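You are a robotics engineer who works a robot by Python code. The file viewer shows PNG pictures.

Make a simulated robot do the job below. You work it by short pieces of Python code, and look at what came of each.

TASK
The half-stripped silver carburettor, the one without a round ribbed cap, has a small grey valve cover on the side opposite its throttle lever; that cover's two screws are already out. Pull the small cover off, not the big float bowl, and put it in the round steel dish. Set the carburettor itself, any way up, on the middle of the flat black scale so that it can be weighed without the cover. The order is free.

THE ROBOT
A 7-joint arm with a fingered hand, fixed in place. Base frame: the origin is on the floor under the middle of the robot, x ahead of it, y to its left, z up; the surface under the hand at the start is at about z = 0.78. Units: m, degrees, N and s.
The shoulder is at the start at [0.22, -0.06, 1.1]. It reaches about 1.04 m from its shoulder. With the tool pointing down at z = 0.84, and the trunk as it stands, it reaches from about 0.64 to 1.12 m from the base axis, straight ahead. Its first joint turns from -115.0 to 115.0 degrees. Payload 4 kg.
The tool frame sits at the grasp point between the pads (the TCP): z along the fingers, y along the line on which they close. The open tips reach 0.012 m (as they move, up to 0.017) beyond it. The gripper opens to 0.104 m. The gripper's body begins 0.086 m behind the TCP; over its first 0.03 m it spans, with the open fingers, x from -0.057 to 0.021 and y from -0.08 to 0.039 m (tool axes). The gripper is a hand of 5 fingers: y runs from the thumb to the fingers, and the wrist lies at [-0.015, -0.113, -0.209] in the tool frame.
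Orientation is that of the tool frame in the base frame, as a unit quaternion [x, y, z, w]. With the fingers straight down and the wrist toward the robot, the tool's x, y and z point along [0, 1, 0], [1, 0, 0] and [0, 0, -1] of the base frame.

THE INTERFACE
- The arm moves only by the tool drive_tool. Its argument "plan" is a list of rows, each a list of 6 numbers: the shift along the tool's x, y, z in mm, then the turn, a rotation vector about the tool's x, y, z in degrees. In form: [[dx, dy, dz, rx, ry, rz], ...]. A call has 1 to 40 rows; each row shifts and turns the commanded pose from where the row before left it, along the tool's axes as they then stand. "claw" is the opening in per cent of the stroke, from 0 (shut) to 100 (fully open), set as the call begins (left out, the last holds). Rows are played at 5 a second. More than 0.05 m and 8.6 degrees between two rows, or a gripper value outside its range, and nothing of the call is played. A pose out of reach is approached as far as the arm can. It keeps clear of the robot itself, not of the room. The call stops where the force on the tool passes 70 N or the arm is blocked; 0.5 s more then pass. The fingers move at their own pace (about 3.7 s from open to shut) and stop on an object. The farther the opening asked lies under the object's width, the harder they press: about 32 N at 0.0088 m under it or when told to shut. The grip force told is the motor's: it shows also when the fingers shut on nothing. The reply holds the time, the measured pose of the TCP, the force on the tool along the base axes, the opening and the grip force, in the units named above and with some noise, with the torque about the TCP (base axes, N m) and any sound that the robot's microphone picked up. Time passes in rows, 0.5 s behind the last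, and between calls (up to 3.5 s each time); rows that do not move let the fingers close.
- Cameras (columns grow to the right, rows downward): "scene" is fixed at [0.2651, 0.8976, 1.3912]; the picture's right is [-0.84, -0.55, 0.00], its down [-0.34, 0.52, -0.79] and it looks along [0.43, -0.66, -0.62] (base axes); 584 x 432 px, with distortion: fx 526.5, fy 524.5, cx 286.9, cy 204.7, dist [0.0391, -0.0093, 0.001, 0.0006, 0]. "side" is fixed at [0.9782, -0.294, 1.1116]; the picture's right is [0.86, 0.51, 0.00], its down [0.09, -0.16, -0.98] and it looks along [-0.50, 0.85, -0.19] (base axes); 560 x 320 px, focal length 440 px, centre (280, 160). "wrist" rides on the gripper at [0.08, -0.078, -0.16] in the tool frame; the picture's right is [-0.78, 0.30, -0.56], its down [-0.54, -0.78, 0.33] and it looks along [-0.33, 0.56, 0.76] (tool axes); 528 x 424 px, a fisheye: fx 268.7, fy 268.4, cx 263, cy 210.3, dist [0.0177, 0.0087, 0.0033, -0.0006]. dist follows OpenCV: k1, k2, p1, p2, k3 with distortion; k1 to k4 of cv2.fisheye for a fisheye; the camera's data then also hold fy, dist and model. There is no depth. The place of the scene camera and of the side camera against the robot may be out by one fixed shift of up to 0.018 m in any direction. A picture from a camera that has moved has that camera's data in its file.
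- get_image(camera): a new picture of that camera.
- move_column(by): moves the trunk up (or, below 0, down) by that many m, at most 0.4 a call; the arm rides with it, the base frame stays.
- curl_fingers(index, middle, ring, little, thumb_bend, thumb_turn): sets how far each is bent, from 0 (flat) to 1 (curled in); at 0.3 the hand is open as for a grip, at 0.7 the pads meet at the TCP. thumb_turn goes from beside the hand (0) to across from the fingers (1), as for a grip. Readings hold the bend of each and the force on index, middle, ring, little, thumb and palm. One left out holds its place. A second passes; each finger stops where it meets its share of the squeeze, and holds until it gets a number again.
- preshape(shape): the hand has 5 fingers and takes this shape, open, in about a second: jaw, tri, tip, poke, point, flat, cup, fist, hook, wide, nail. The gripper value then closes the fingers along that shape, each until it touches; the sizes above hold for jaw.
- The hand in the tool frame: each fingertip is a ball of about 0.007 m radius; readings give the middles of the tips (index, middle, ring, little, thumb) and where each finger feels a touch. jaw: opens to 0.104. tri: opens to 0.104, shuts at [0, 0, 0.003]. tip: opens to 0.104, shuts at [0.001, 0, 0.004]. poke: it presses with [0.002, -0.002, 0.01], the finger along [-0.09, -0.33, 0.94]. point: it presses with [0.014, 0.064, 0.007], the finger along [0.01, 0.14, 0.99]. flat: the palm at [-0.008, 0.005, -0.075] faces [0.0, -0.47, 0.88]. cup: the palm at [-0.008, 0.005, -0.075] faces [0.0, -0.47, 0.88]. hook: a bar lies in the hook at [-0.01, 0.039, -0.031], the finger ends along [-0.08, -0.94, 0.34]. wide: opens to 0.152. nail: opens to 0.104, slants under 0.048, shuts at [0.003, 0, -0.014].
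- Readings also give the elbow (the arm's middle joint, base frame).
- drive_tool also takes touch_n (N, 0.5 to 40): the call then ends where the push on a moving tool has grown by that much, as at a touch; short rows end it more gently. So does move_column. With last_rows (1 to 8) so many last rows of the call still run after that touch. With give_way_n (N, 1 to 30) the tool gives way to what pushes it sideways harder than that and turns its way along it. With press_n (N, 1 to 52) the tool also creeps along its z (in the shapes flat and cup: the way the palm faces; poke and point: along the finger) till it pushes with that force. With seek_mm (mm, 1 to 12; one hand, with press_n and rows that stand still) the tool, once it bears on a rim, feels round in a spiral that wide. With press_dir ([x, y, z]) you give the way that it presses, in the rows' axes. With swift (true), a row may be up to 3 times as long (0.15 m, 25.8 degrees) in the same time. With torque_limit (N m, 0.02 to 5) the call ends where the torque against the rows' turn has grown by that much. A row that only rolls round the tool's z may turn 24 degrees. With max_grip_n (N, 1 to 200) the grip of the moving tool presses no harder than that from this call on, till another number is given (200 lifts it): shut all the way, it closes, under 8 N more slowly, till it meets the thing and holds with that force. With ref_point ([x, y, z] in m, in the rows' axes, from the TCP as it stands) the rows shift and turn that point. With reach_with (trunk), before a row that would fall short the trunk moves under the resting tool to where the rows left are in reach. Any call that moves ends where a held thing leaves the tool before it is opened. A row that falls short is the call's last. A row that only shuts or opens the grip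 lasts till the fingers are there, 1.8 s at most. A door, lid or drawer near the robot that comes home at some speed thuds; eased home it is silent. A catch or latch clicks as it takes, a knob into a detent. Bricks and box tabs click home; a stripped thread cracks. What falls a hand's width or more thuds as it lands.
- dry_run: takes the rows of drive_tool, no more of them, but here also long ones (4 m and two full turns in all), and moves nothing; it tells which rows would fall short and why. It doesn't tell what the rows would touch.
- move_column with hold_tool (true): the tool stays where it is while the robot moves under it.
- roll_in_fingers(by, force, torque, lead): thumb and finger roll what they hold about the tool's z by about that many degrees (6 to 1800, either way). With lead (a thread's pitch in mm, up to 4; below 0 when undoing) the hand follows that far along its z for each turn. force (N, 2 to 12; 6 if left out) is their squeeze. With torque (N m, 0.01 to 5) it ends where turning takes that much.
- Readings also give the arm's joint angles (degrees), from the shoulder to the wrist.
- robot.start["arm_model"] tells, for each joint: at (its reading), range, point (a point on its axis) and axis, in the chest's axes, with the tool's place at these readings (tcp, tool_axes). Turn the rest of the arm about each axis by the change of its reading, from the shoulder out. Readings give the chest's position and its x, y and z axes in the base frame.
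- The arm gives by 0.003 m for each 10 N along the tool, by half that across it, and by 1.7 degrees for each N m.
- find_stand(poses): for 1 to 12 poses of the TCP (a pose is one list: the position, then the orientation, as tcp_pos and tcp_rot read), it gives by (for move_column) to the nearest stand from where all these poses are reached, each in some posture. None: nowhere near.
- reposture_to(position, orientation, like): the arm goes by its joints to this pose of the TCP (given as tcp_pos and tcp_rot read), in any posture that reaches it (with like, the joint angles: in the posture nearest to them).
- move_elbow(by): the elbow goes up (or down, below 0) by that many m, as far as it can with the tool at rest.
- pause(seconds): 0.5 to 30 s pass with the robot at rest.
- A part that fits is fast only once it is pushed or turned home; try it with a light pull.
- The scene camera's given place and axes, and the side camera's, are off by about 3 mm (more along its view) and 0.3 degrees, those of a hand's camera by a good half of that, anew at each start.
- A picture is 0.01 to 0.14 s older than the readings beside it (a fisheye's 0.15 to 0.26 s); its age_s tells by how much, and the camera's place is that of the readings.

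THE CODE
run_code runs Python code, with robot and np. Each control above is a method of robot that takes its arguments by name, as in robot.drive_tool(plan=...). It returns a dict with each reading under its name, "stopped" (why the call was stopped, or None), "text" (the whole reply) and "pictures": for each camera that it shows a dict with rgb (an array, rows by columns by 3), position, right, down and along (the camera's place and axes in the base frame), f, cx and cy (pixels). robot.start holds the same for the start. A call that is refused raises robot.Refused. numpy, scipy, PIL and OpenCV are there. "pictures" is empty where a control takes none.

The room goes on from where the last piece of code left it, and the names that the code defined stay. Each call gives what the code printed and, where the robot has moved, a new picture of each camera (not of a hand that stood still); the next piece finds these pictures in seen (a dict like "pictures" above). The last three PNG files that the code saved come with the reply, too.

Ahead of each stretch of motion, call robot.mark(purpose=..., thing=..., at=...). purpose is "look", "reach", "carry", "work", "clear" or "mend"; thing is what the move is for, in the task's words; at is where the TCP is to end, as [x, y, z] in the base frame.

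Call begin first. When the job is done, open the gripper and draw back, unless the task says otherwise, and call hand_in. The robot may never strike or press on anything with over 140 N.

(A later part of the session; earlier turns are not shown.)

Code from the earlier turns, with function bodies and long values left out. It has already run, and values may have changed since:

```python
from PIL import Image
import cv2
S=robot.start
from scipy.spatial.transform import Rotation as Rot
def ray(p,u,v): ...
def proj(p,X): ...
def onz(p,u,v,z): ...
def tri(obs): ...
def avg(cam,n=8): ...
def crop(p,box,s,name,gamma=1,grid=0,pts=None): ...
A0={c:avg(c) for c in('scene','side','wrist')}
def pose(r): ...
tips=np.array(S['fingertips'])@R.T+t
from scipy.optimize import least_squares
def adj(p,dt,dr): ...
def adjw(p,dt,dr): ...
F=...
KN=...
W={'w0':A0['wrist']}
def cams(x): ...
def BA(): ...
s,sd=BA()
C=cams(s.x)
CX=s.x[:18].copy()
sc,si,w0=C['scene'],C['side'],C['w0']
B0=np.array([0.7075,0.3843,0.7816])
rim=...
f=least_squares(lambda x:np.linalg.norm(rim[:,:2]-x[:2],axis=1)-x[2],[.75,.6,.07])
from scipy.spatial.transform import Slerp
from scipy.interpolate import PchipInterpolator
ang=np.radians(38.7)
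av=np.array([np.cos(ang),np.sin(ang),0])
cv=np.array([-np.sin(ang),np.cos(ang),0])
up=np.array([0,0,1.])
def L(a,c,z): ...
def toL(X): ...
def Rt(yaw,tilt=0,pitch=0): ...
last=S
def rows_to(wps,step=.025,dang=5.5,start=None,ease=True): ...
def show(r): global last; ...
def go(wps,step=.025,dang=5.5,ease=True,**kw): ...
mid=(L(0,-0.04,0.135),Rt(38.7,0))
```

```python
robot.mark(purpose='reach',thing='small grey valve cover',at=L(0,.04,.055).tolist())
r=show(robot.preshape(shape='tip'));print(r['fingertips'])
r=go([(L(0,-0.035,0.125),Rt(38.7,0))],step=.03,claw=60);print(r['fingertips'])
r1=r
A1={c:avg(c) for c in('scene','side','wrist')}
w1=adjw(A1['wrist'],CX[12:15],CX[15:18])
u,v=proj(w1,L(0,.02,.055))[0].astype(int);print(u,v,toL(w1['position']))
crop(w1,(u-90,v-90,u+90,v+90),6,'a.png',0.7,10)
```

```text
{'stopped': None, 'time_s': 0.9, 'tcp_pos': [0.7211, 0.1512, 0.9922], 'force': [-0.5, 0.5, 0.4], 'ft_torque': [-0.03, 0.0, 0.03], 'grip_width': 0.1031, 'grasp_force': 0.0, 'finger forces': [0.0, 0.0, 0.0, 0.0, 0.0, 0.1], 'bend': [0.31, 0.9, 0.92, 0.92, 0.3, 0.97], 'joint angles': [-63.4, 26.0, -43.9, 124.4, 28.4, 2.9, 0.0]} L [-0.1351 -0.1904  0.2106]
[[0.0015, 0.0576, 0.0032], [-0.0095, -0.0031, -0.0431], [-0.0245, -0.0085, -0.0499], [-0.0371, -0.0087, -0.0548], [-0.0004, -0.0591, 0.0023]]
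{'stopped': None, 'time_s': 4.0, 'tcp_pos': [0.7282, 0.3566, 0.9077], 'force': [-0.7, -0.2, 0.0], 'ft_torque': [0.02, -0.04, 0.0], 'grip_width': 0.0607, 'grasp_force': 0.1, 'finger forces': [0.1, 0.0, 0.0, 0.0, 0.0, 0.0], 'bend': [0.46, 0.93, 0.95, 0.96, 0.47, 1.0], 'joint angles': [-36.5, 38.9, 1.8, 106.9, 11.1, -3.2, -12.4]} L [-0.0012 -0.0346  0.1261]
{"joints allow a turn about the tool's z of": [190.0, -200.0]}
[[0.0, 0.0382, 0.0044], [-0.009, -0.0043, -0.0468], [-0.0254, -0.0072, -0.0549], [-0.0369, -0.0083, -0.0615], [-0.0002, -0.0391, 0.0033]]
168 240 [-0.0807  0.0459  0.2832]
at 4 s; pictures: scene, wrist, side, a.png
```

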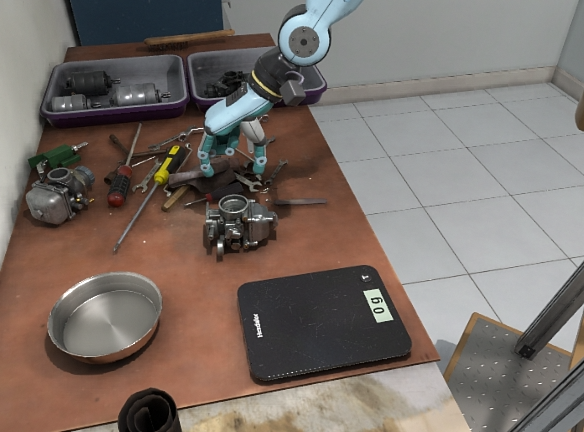

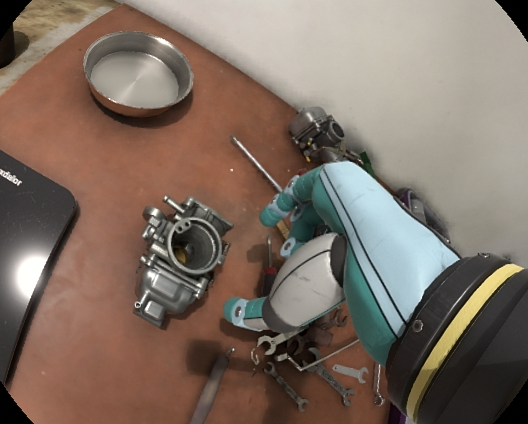

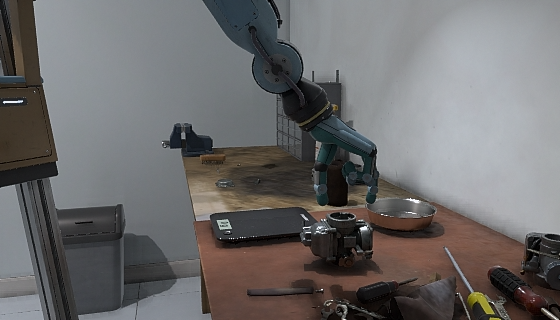

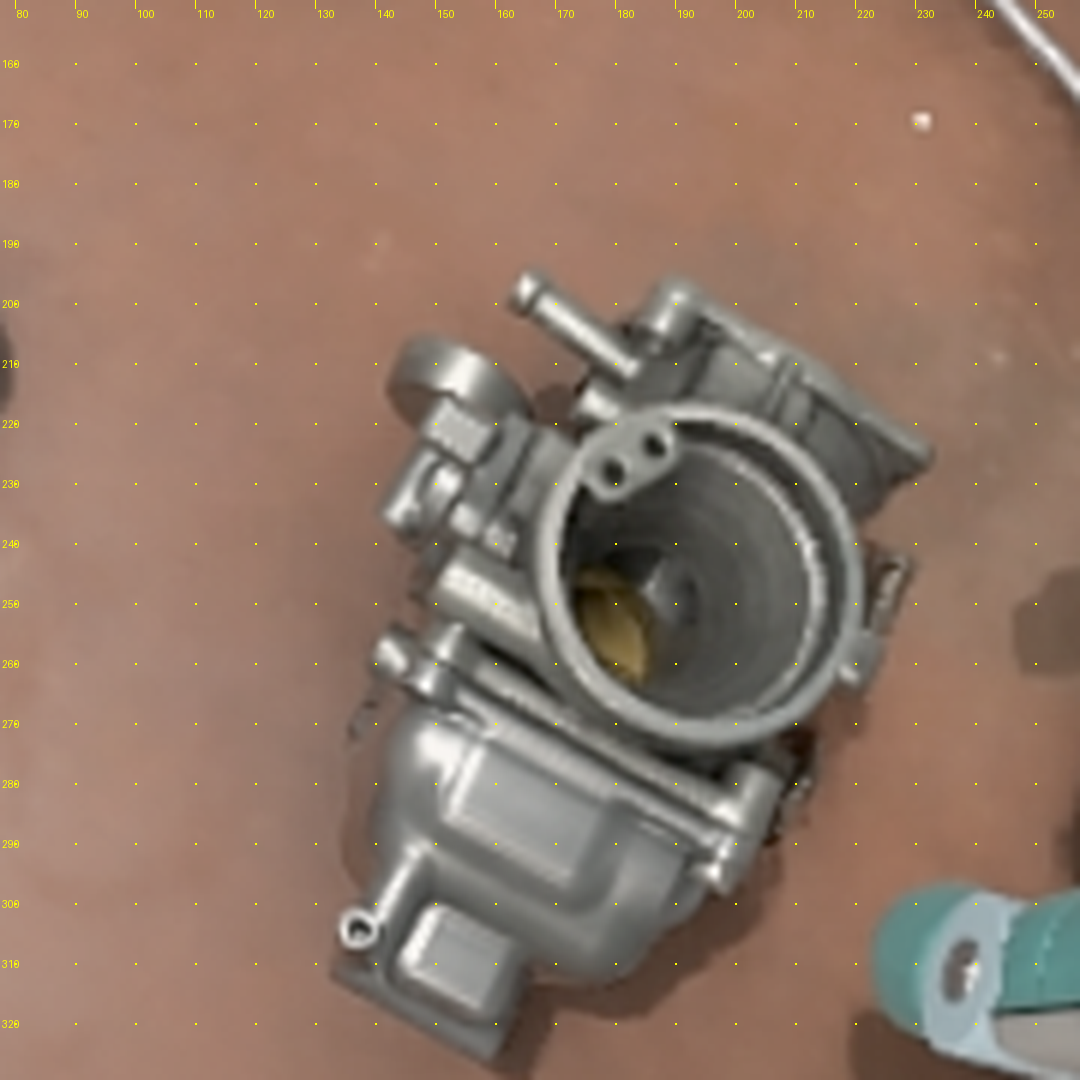

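```python
def rect(p,plane,val,r1,r2,name,s=10,gamma=.7,pts=None):
    # project picture on a plane of the carb frame; s px per mm
    from PIL import ImageDraw
    U=np.arange(r1[0],r1[1],np.sign(r1[1]-r1[0])/s);V=np.arange(r2[0],r2[1],np.sign(r2[1]-r2[0])/s)
    uu,vv=np.meshgrid(U/1000,V/1000);uu=uu.ravel()[:,None];vv=vv.ravel()[:,None]
    X={'z':lambda:B0+uu*av+vv*cv+val*up,'c':lambda:B0+uu*av+val*cv+vv*up,'a':lambda:B0+val*av+uu*cv+vv*up}[plane]()
    m=proj(p,X).reshape(len(V),len(U),2).astype(np.float32)
    a=cv2.remap(p['rgb'],m[...,0],m[...,1],cv2.INTER_LANCZOS4)
    im=Image.fromarray((255*(a/255.)**gamma).astype(np.uint8));d=ImageDraw.Draw(im)
    for g in range(-300,301,10):
        if min(r1)<g<max(r1):
            x=abs(g-r1[0])*s;d.text((x,2),str(g),fill=(255,255,0))
            for h in range(-300,301,10):
                if min(r2)<h<max(r2):
                    y=abs(h-r2[0])*s;d.ellipse([x-1,y-1,x+1,y+1],fill=(255,255,0))
        if min(r2)<g<max(r2): d.text((2,abs(g-r2[0])*s-5),str(g),fill=(255,255,0))
    if name: im.save(name)
    return im
rect(w1,'z',.058,(50,-50),(-10,75),'a.png')
r2=go([(L(0,0.04,0.112),Rt(38.7,18))],step=.025,claw=45);print(r2['fingertips'])
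A2={c:avg(c) for c in('scene','side','wrist')}
w2=adjw(A2['wrist'],CX[12:15],CX[15:18])
u,v=proj(w2,L(0,.02,.055))[0].astype(int);print(u,v,toL(w2['position']))
crop(w2,(u-70,v-70,u+70,v+80),7,'b.png',0.7,10)
```

```text
{'stopped': None, 'time_s': 6.1, 'tcp_pos': [0.6825, 0.4162, 0.8927], 'force': [-1.0, -0.1, -0.5], 'ft_torque': [-0.01, 0.0, -0.04], 'grip_width': 0.0451, 'grasp_force': 0.0, 'finger forces': [0.0, 0.0, 0.0, 0.2, 0.0, 0.1], 'bend': [0.51, 0.93, 0.95, 0.96, 0.53, 1.0], 'joint angles': [-79.7, 49.5, -38.3, 103.2, 21.4, 2.8, -5.1]} L [0.0004 0.0405 0.1111]
{"joints allow a turn about the tool's z of": [170.0, -200.0]}
[[-0.0009, 0.0305, 0.0029], [-0.009, -0.0043, -0.0468], [-0.0254, -0.0072, -0.0549], [-0.0365, -0.0072, -0.0618], [-0.0001, -0.0322, 0.003]]
224 271 [-0.0784  0.1662  0.2385]
at 6 s; pictures: scene, wrist, side, a.png, b.png
```

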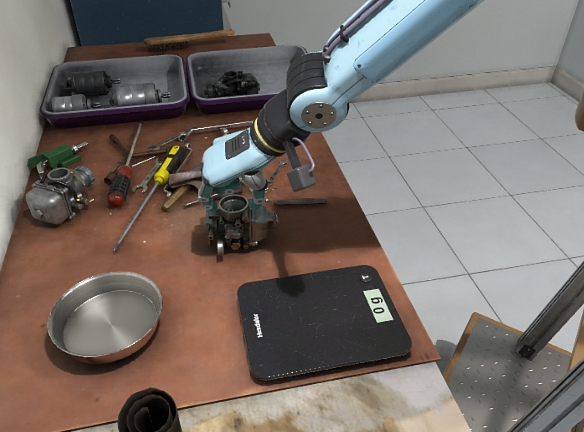

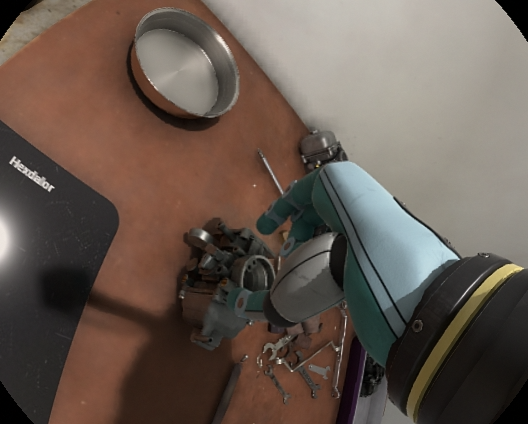

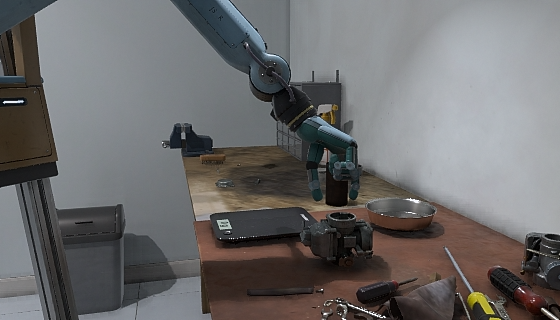

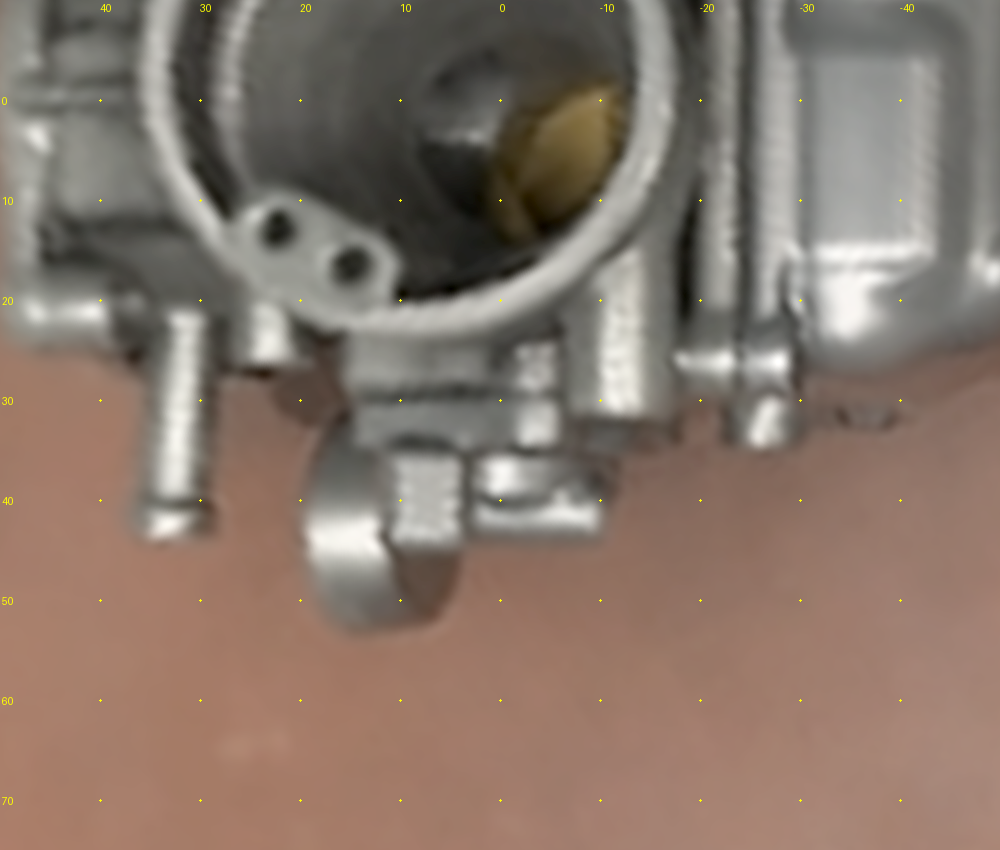

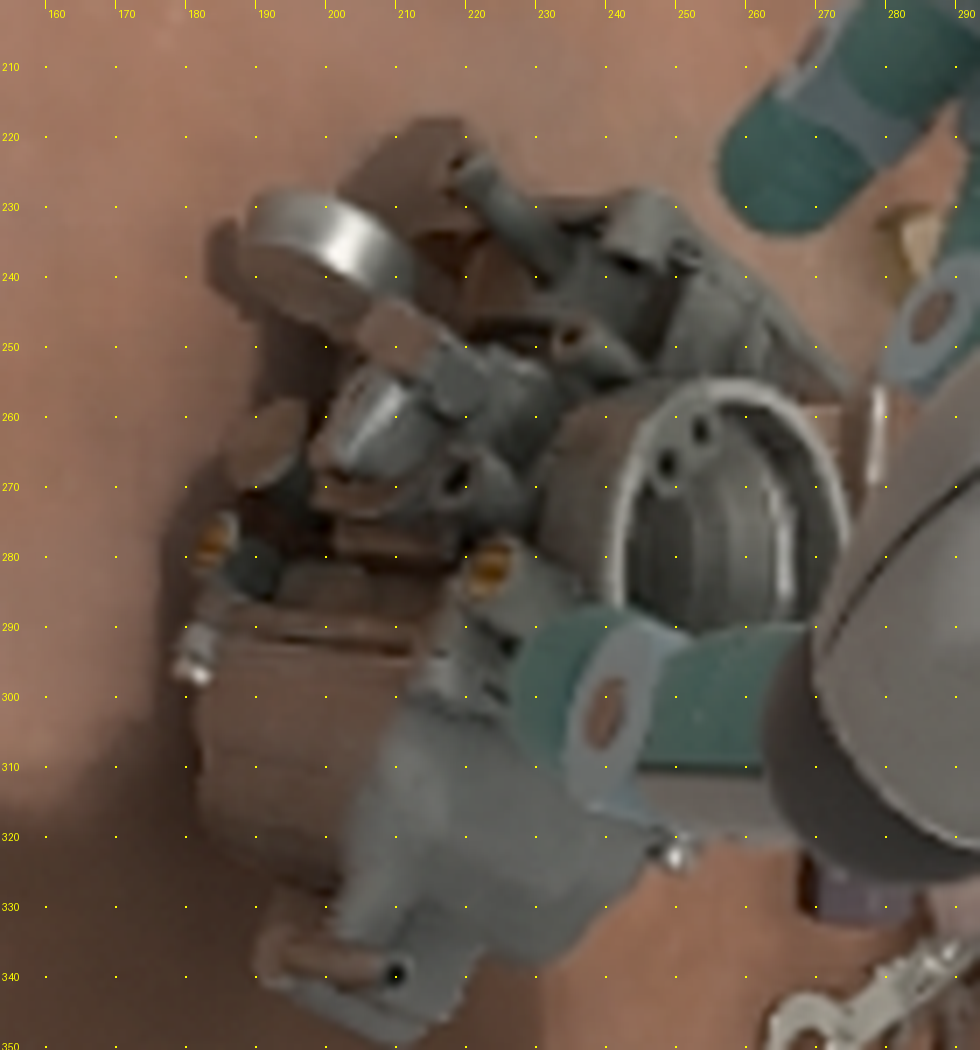

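```python
def blob(p,u,v,r=3,dark=False):
    u0,v0=int(round(u)),int(round(v));g=p['rgb'].astype(float).mean(2)[v0-r:v0+r+1,u0-r:u0+r+1]
    if dark:g=-g
    g=np.clip(g-(np.median(g)*.6+g.max()*.4),0,None);yy,xx=np.mgrid[-r:r+1,-r:r+1]
    return (round(u0+(g*xx).sum()/g.sum(),2),round(v0+(g*yy).sum()/g.sum(),2))
W['w1']=A1['wrist'];W['w2']=A2['wrist']
F[0][0]['w1']=blob(w1,231,169.5);F[0][0]['w2']=blob(w2,254,186)
F[10][0]['w1']=(194,245)
F[7][0]['w1']=(231,137);
F.append(({'scene':(226,208.6),'w0':(4.8,165.8),'w1':(186.4,223.4),'w2':(253.7,262)},0))
F.append(({'scene':(230.4,209.7),'w0':(1.2,171.5),'w1':(179.4,228),'w2':(248.8,266.8)},0))
F.append(({'scene':(244.3,218.2),'w2':(223.7,281.6)},0))
F.append(({'scene':(245.8,246),'w2':(183.9,278.3)},0))
F.append(({'scene':(210.3,237),'w2':(218.6,223.7)},0))
F.append(({'scene':(221.2,221.7),'w2':(234.7,249)},0))
F.append(({'w1':(137.2,304.2),'w2':(210,339.6),'w0':(0.5,237.2),'side':(303.3,220)},0))
print(F[0])
del F[7][0]['w1']
s,sd=BA();print(s.x[:18].reshape(-1,3),s.x[18],s.cost); print(sd[:19]); print(toL(s.x[19:].reshape(-1,3))[10:]); print(s.fun[18:].round(1))
C=cams(s.x); CX=s.x[:18].copy(); sc,si,w0,w1,w2=[C[k] for k in('scene','side','w0','w1','w2')]
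rect(w2,'c',.036,(50,-40),(85,5),'a.png',gamma=.55)
rect(sc,'c',.036,(50,-40),(85,5),'b.png',gamma=.6)
rect(w1,'z',.054,(50,-40),(-10,70),'c.png')
```

```text
({'scene': (143.9, 241.2), 'w0': (47.8, 109.0), 'w1': (np.float64(231.37), np.float64(169.37)), 'w2': (np.float64(254.15), np.float64(185.13))}, 1)
[[ 0.0054 -0.0054 -0.012 ]
 [-0.0011 -0.0016  0.0007]
 [ 0.0037  0.0094 -0.0155]
 [-0.0019  0.0018  0.0023]
 [ 0.0008  0.0023 -0.0022]
 [-0.0013 -0.0041 -0.0034]] 0.7817697275029217 20.32322718546769
[0.0027 0.0026 0.0031 0.003  0.0028 0.0027 0.0019 0.0027 0.0016 0.0029 0.0029 0.0028 0.0009 0.001  0.0009 0.0022 0.002  0.002  0.001 ]
[[-0.0014  0.0017  0.0815]
 [-0.1942  0.1219  0.0196]
 [ 0.0102  0.016   0.0834]
 [ 0.0034  0.0194  0.0835]
 [-0.0173  0.0315  0.0748]
 [-0.0168  0.0312  0.0154]
 [ 0.0368  0.043   0.0493]
 [ 0.0188  0.0254  0.0646]
 [-0.0646  0.0199  0.0717]]
[ 0.5  0.3  0.2  0.6  0.4 -0.1  0.3 -0.7  0.1  0.4 -0.2 -0.1 -0.2 -0.1 -0.4 -0.2 -0.1  0.5  0.1 -0.1 -0.  -0.   0.2  0.1  0.5 -0.1 -0.1 -0.2  0.2
  0.1 -1.   0.   0.3  0.4 -0.5 -0.2 -0.7  0.3  0.5  0.3 -0.4 -0.3  0.4 -0.9 -1.5  0.6  1.4  0.4  0.9 -0.2 -0.1 -0.4  0.3  0.1  0.1 -0.   0.1 -0.
 -0.1  0.6  0.9 -1.   0.3 -0.5  0.1  1.1 -0.5 -0.3  0.1 -0.4 -0.1 -0.1 -0.2 -0.7 -0.3  0.7  0.3 -0.6  0.  -0.2 -0.2 -0.5 -0.1  0.5  0.1 -0.5  0.2
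 -0.4 -0.6 -0.4  0.1 -0.4 -0.3 -0.3  0.2  0.3  0.5  0.3 -0.1  0.3  0.4  0.3 -0.   0.7  0.2 -0.7  0.  -0.1 -0.6 -0.8 -0.5 -0.9  0.8  0.5 -0.3  0.1
  0.2  1.   0.5  1.3  0.9 -0.6 -0.3 -0.2 -0.7]
at 6 s; pictures: a.png, b.png, c.png
```

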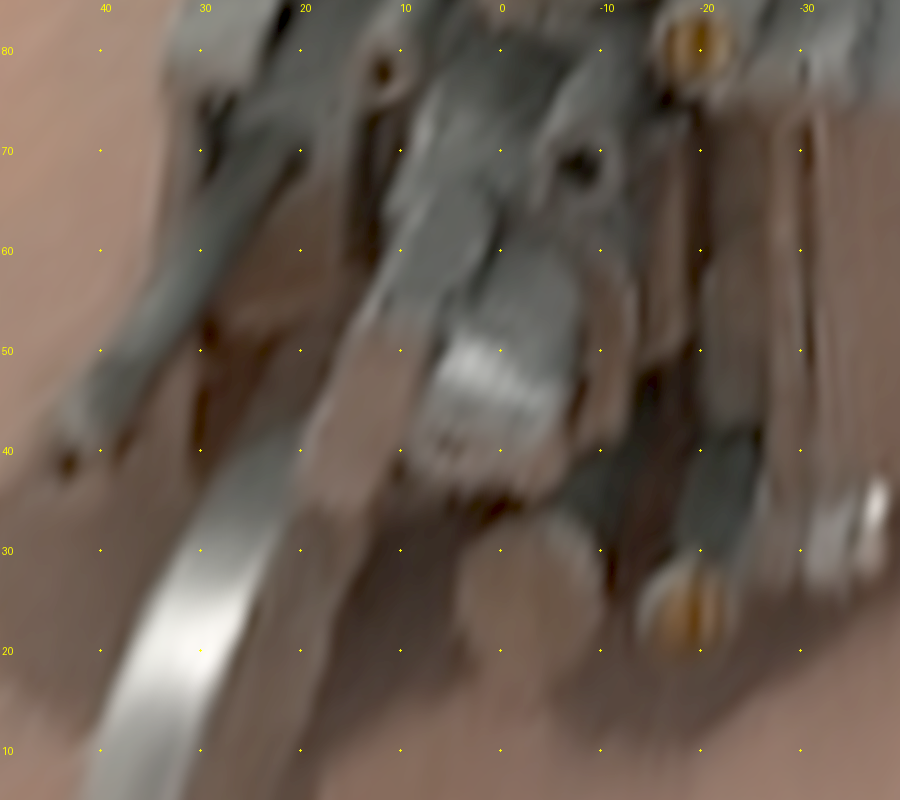

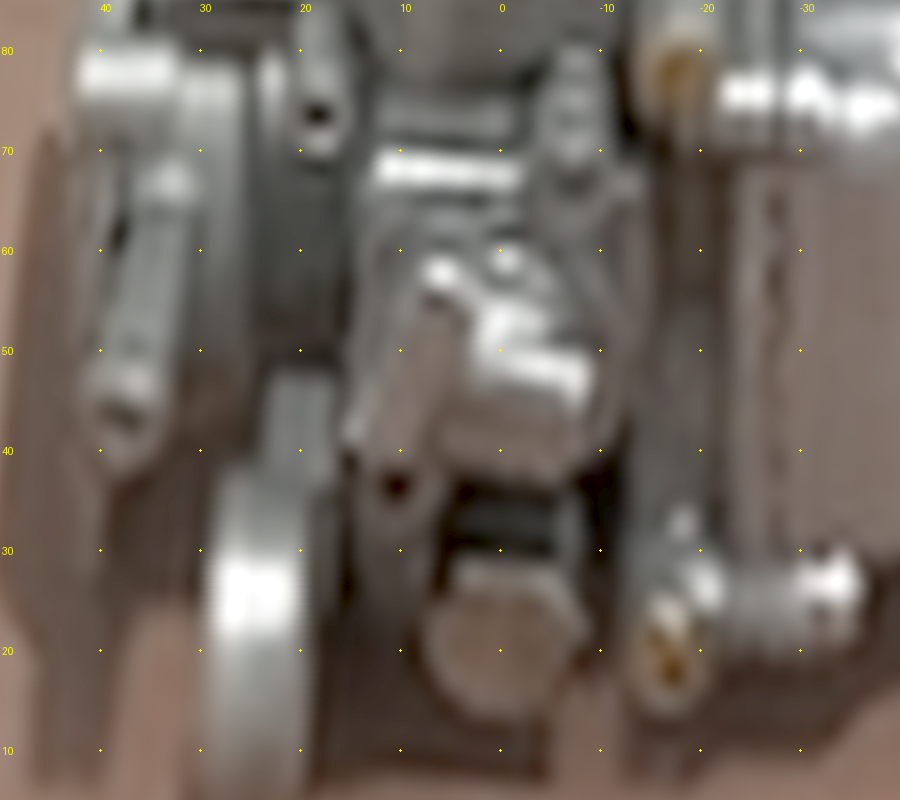

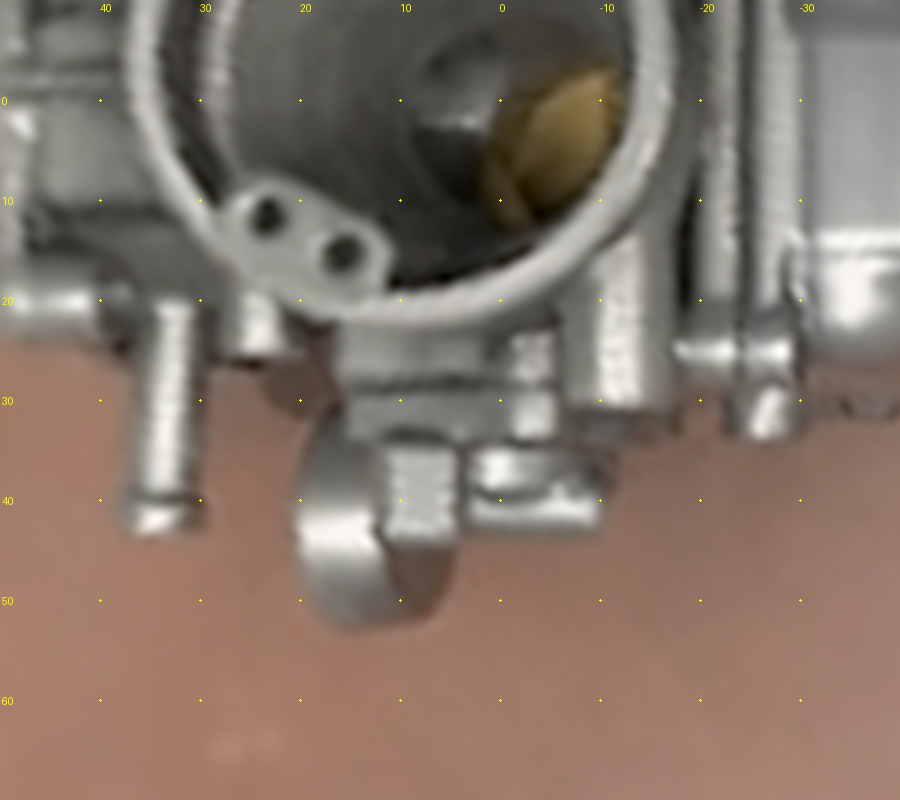

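```python
RG=Rt(38.7,30)
G=L(0.001,0.036,0.0535)-0.003*RG[:,2]
robot.mark(purpose='reach',thing='small grey valve cover',at=G.tolist())
r3=go([(G-0.028*RG[:,2],RG)],step=.015,claw=36);print(r3['fingertips'])
A3={c:avg(c) for c in('scene','side','wrist')}
def cal(A): return adj(A['scene'],CX[0:3],CX[3:6]),adj(A['side'],CX[6:9],CX[9:12]),adjw(A['wrist'],CX[12:15],CX[15:18])
def tipsof(r):
    t,R=pose(r);return np.array(r['fingertips'])@R.T+t
sc3,si3,w3=cal(A3);tp=tipsof(r3)[[0,4]];print(toL(tp))
u,v=proj(w3,L(0,.03,.055))[0].astype(int);print(u,v,toL(w3['position']))
box=[L(a,c,z) for a in(-.013,.015) for c in(.035,) for z in(.04,.0535,.066)]
crop(w3,(u-65,v-65,u+65,v+65),8,'a.png',0.6,10,np.vstack([tp,box]))
crop(si3,(295,170,395,270),9,'b.png',0.6,10,tp)
crop(sc3,(190,180,280,270),10,'c.png',0.6,10,tp)
```

```text
{'stopped': None, 'time_s': 7.9, 'tcp_pos': [0.6772, 0.4238, 0.8627], 'force': [0.1, 0.1, 0.2], 'ft_torque': [0.01, -0.01, 0.01], 'grip_width': 0.0333, 'grasp_force': 0.1, 'finger forces': [0.0, 0.0, 0.0, 0.0, 0.0, 0.0], 'bend': [0.55, 0.93, 0.95, 0.96, 0.57, 1.0], 'joint angles': [-91.9, 62.7, -51.6, 100.0, 23.1, 6.8, 0.1]} L [0.0011 0.0498 0.0811]
{"joints allow a turn about the tool's z of": [20.0, -170.0]}
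[[-0.0005, 0.0261, 0.004], [-0.009, -0.0043, -0.0468], [-0.0249, -0.007, -0.0563], [-0.0365, -0.0072, -0.0618], [-0.0005, -0.0271, 0.0026]]
[[ 0.0272  0.0473  0.078 ]
 [-0.026   0.0481  0.079 ]]
239 266 [-0.0795  0.1987  0.1819]
at 8 s; pictures: scene, wrist, side, a.png, b.png, c.png
```

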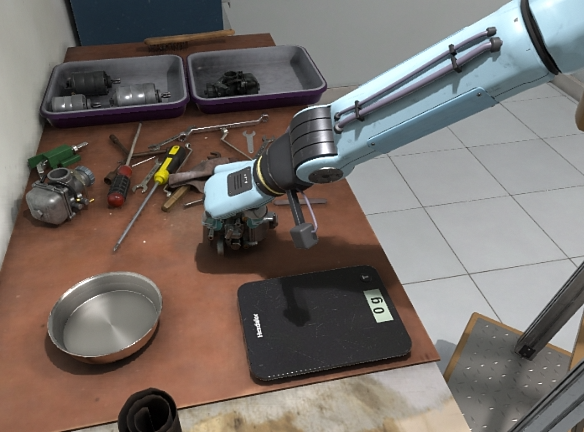

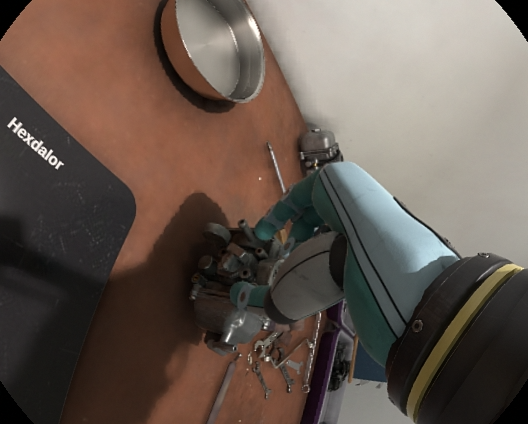

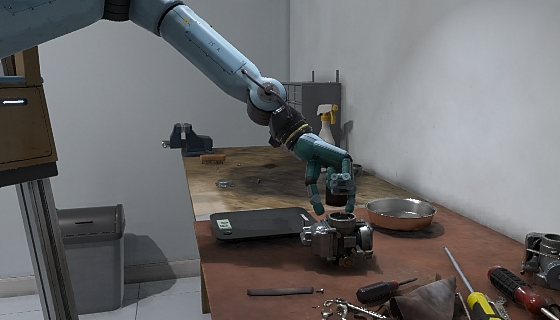

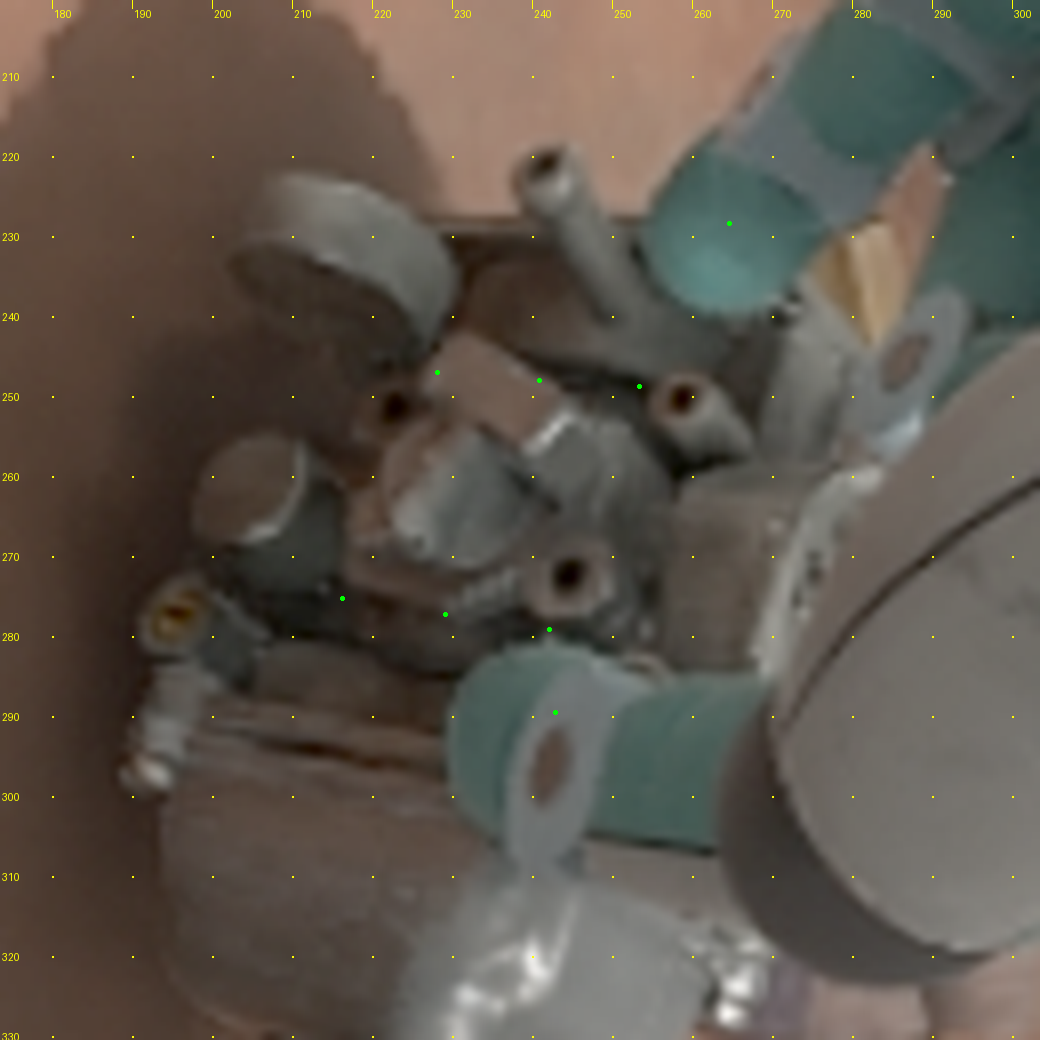

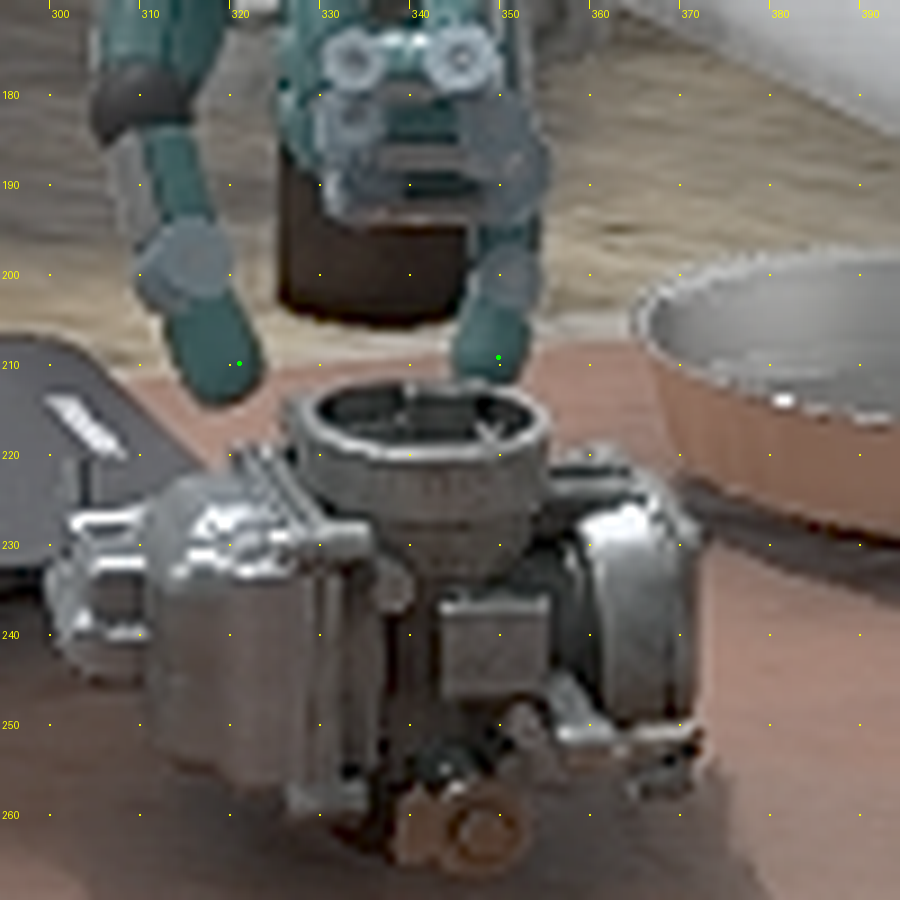

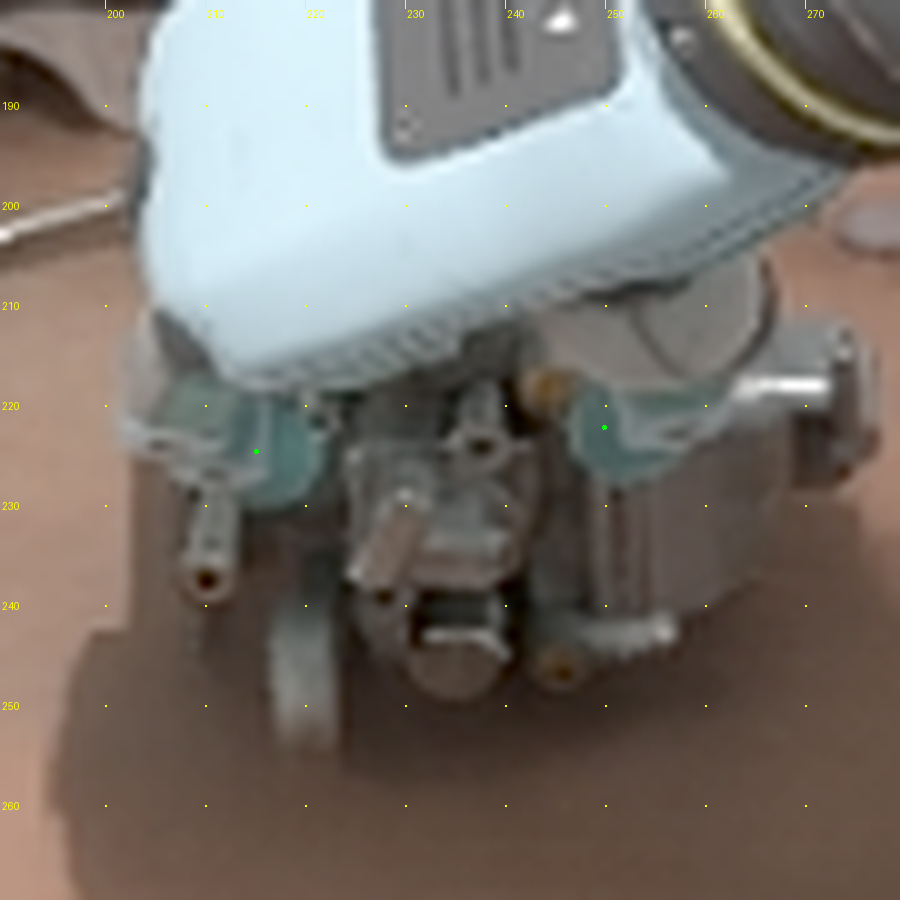

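```python
for nm,o in [('hole1',[(w3,244.4,272.2),(w2,218.7,268.7),(sc,237.8,224)]),('hole2',[(w3,222.6,251.2),(sc,228,239)]),('pipe',[(w3,241.3,220.6),(w2,218.6,223.7),(sc,210,237.3)]),('nip',[(w3,258.7,250),(w2,234.7,249),(sc,221.2,221.7)]),('brass',[(w3,195.2,277.3),(w2,183.9,278.3),(sc,245.7,246.3)]),('rib',[(w3,235,249.3),(w2,210.3,249),(sc3,228.4,234)]),('bolt',[(w3,204.3,261.3),(w2,191,263.5),(sc3,235.2,246)])]:
    X,e=tri(o);print(nm,toL(X),e)
rect(w3,'c',.035,(50,-40),(85,5),'a.png',gamma=.55)
```

```text
hole1 [-0.0067  0.0343  0.0655] [0.0002, 0.0001, 0.0002]
hole2 [0.0104 0.0349 0.036 ] [0.0001, 0.0001]
pipe [0.0376 0.0429 0.0488] [0.0005, 0.0005, 0.0002]
nip [0.0189 0.026  0.0652] [0.0004, 0.0005, 0.0002]
brass [-0.0165  0.0307  0.0142] [0.0001, 0.0003, 0.0004]
rib [0.0087 0.0429 0.054 ] [0.0004, 0.0003, 0.0004]
bolt [-0.0001  0.0321  0.0174] [0.0002, 0.0002, 0.0001]
at 8 s; pictures: a.png
```

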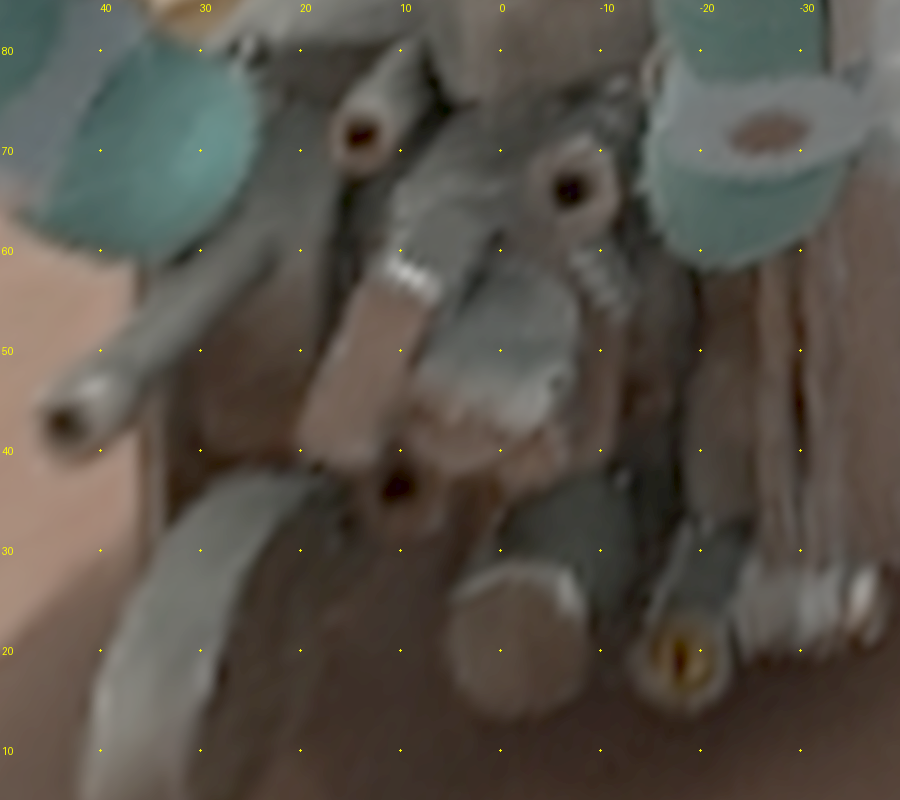

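```python
G=L(0.002,0.0355,0.0525)-0.003*RG[:,2]
r4=go([(G,RG)],step=.006,touch_n=3);print(r4['fingertips']);print(r4['text'])
def look(r,pt=None,n=6):
    A={c:avg(c,n) for c in('scene','side','wrist')}
    a,b,w=cal(A);tp=tipsof(r)[[0,4]];print('tips',toL(tp))
    pt=np.array(r['tcp_pos']) if pt is None else pt
    for p,h,s_,nm in((w,65,8,'a.png'),(b,50,9,'b.png'),(a,50,9,'c.png')):
        u,v=proj(p,pt)[0].astype(int);crop(p,(u-h,v-h,u+h,v+h),s_,nm,.6,10,tp)
    return a,b,w
sc4,si4,w4=look(r4)
```

```text
{'stopped': None, 'time_s': 10.7, 'tcp_pos': [0.6856, 0.4154, 0.8366], 'force': [-0.5, 0.0, 0.0], 'ft_torque': [0.01, 0.0, 0.0], 'grip_width': 0.0377, 'grasp_force': 0.1, 'finger forces': [0.0, 0.0, 0.1, 0.1, 0.0, 0.0], 'bend': [0.55, 0.93, 0.95, 0.96, 0.54, 1.0], 'joint angles': [-89.7, 64.4, -49.3, 100.1, 23.3, 3.8, 0.2]} L [0.0024 0.038  0.055 ]
{"joints allow a turn about the tool's z of": [20.0, -170.0]}
[[-0.0005, 0.0261, 0.004], [-0.009, -0.0043, -0.0468], [-0.0249, -0.007, -0.0563], [-0.0365, -0.0072, -0.0618], [-0.0005, -0.0271, 0.0026]]
time_s: 10.7
tcp_pos: [0.6856, 0.4154, 0.8366]
tcp_rot: [0.418, 0.871, -0.112, 0.232]
force: [-0.5, 0.0, 0.0]
ft_torque: [0.01, 0.0, 0.0]
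grip_width: 0.0377
grasp_force: 0.1
shape: tip
bend: [0.55, 0.93, 0.95, 0.96, 0.54, 1.0]
finger forces: [0.0, 0.0, 0.1, 0.1, 0.0, 0.0]
fingertips: [[-0.0005, 0.0261, 0.004], [-0.009, -0.0043, -0.0468], [-0.0249, -0.007, -0.0563], [-0.0365, -0.0072, -0.0618], [-0.0005, -0.0271, 0.0026]]
joint angles: [-89.7, 64.4, -49.3, 100.1, 23.3, 3.8, 0.2]
elbow: [0.2529, 0.334, 1.2558]
joints allow a turn about the tool's z of: [20.0, -170.0]
trunk travel left (down, up): [-0.635, 0.275]
chest position: [0.2214, 0.0009, 1.0995]
chest axes: [[1.0, 0.0, -0.0007], [0.0, 1.0, -0.0009], [0.0007, 0.0009, 1.0]]
tips [[ 0.0285  0.0355  0.0517]
 [-0.0247  0.0362  0.053 ]]
at 11 s; pictures: scene, wrist, side, a.png, b.png, c.png
```

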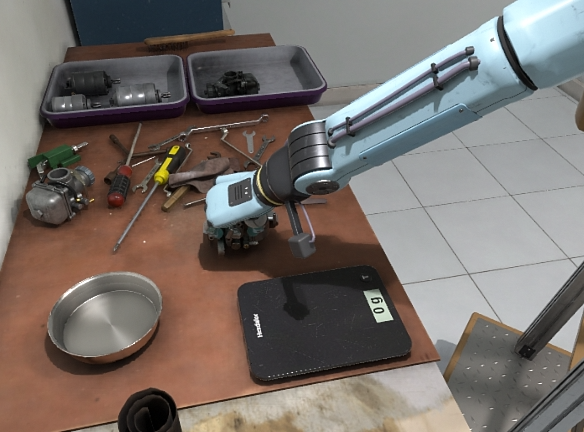

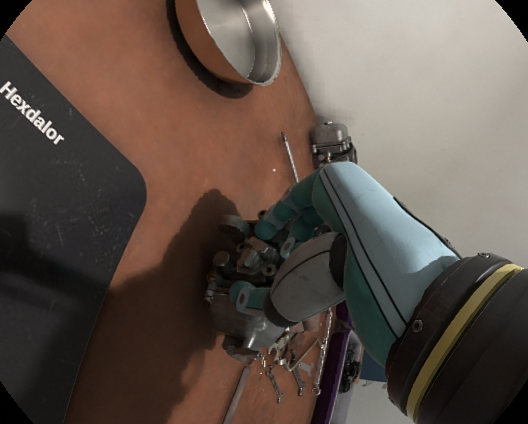

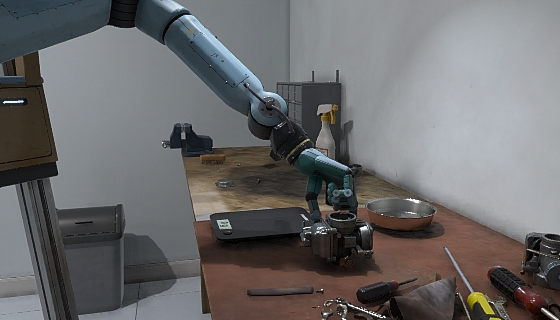

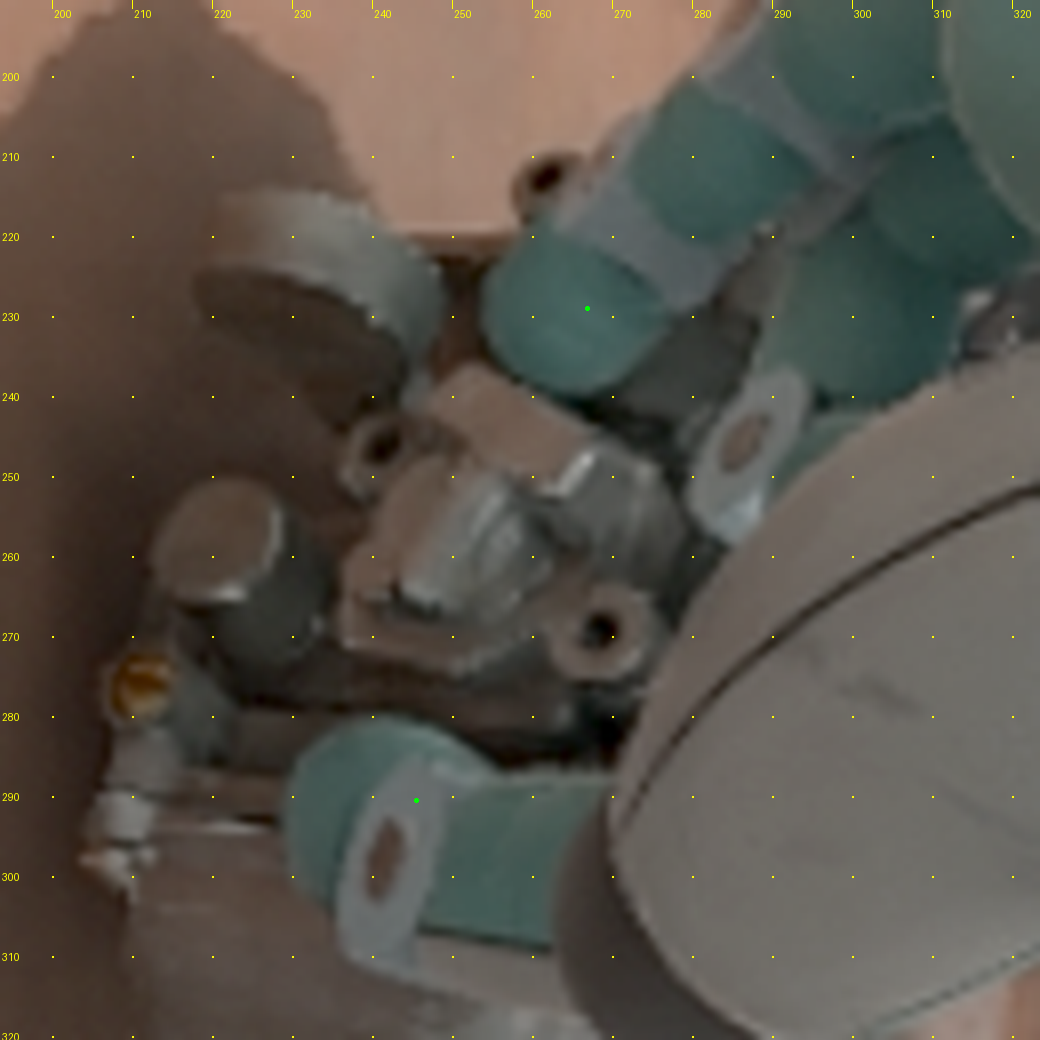

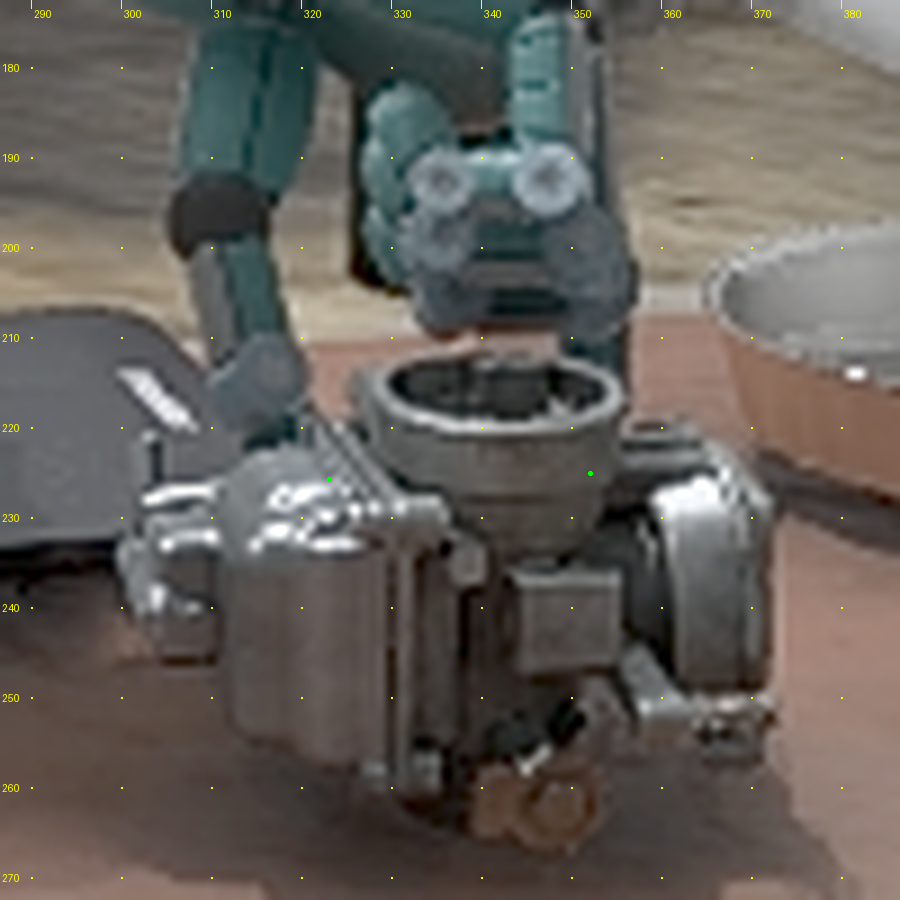

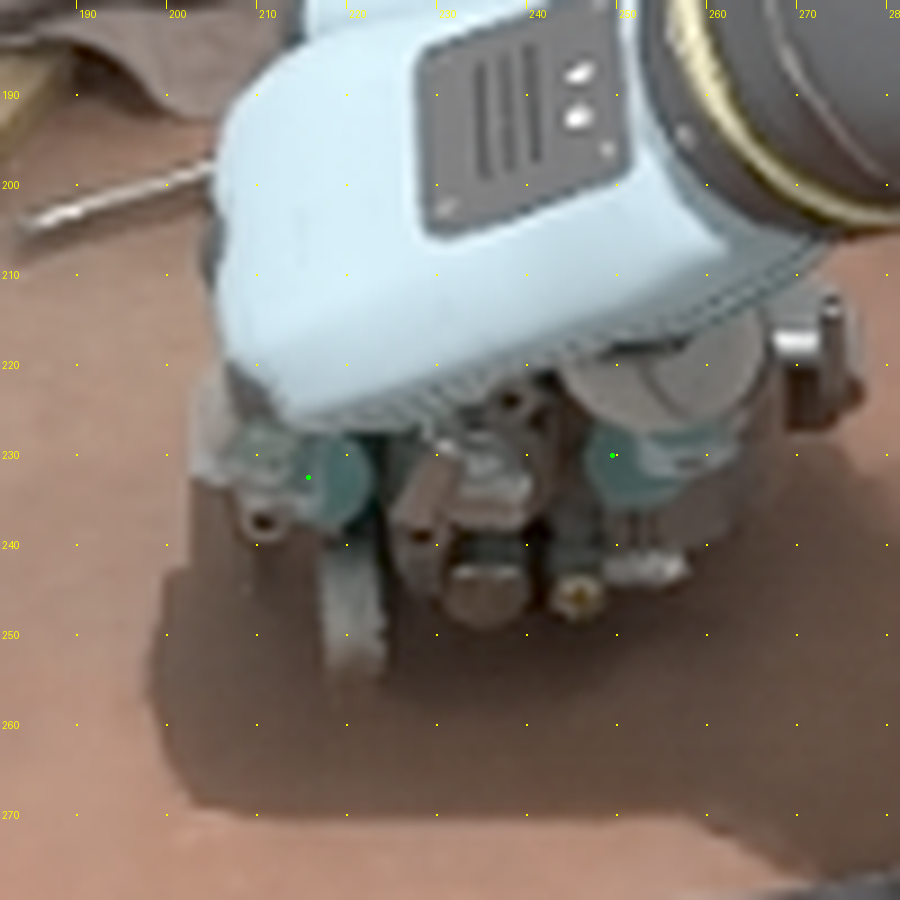

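```python
Z=[0,0,0,0,0,0]
r5=show(robot.drive_tool(plan=[[0,0.5,0,0,0,0],[0,0.5,0,0,0,0],Z,Z,Z],claw=0,max_grip_n=7));print(r5['text'])
sc5,si5,w5=look(r5)
```

```text
{'stopped': None, 'time_s': 13.1, 'tcp_pos': [0.6857, 0.4152, 0.836], 'force': [-1.7, -0.7, 0.9], 'ft_torque': [-0.01, -0.04, 0.01], 'grip_width': 0.0209, 'grasp_force': 4.2, 'finger forces': [3.0, 0.0, 0.0, 0.1, 4.2, 0.0], 'bend': [0.62, 0.98, 0.99, 1.0, 0.61, 1.0], 'joint angles': [-89.5, 64.5, -49.3, 99.7, 23.3, 4.0, 0.2]} L [0.0023 0.0377 0.0544]
{'mean force': [-1.28, 0.8, 1.07], 'touch': [[0.0003, 0.0125, 0.006], None, None, None, [-0.0013, -0.0146, 0.0057]], "joints allow a turn about the tool's z of": [30.0, -170.0]}
time_s: 13.1
tcp_pos: [0.6857, 0.4152, 0.836]
tcp_rot: [0.418, 0.871, -0.112, 0.232]
force: [-1.7, -0.7, 0.9]
mean force: [-1.28, 0.8, 1.07]
ft_torque: [-0.01, -0.04, 0.01]
grip_width: 0.0209
grasp_force: 4.2
shape: tip
bend: [0.62, 0.98, 0.99, 1.0, 0.61, 1.0]
finger forces: [3.0, 0.0, 0.0, 0.1, 4.2, 0.0]
fingertips: [[0.0, 0.0158, 0.0043], [-0.0079, -0.0035, -0.0544], [-0.0249, -0.0054, -0.062], [-0.0362, -0.0074, -0.0667], [0.0009, -0.0198, 0.0029]]
touch: [[0.0003, 0.0125, 0.006], -, -, -, [-0.0013, -0.0146, 0.0057]]
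joint angles: [-89.5, 64.5, -49.3, 99.7, 23.3, 4.0, 0.2]
elbow: [0.2515, 0.3342, 1.2597]
joints allow a turn about the tool's z of: [30.0, -170.0]
trunk travel left (down, up): [-0.635, 0.275]
chest position: [0.2213, 0.0009, 1.0995]
chest axes: [[1.0, 0.0, -0.0007], [0.0, 1.0, -0.0009], [0.0007, 0.0009, 1.0]]
tips [[ 0.0181  0.0356  0.0507]
 [-0.0175  0.0371  0.0515]]
at 13 s; pictures: scene, wrist, side, a.png, b.png, c.png
```

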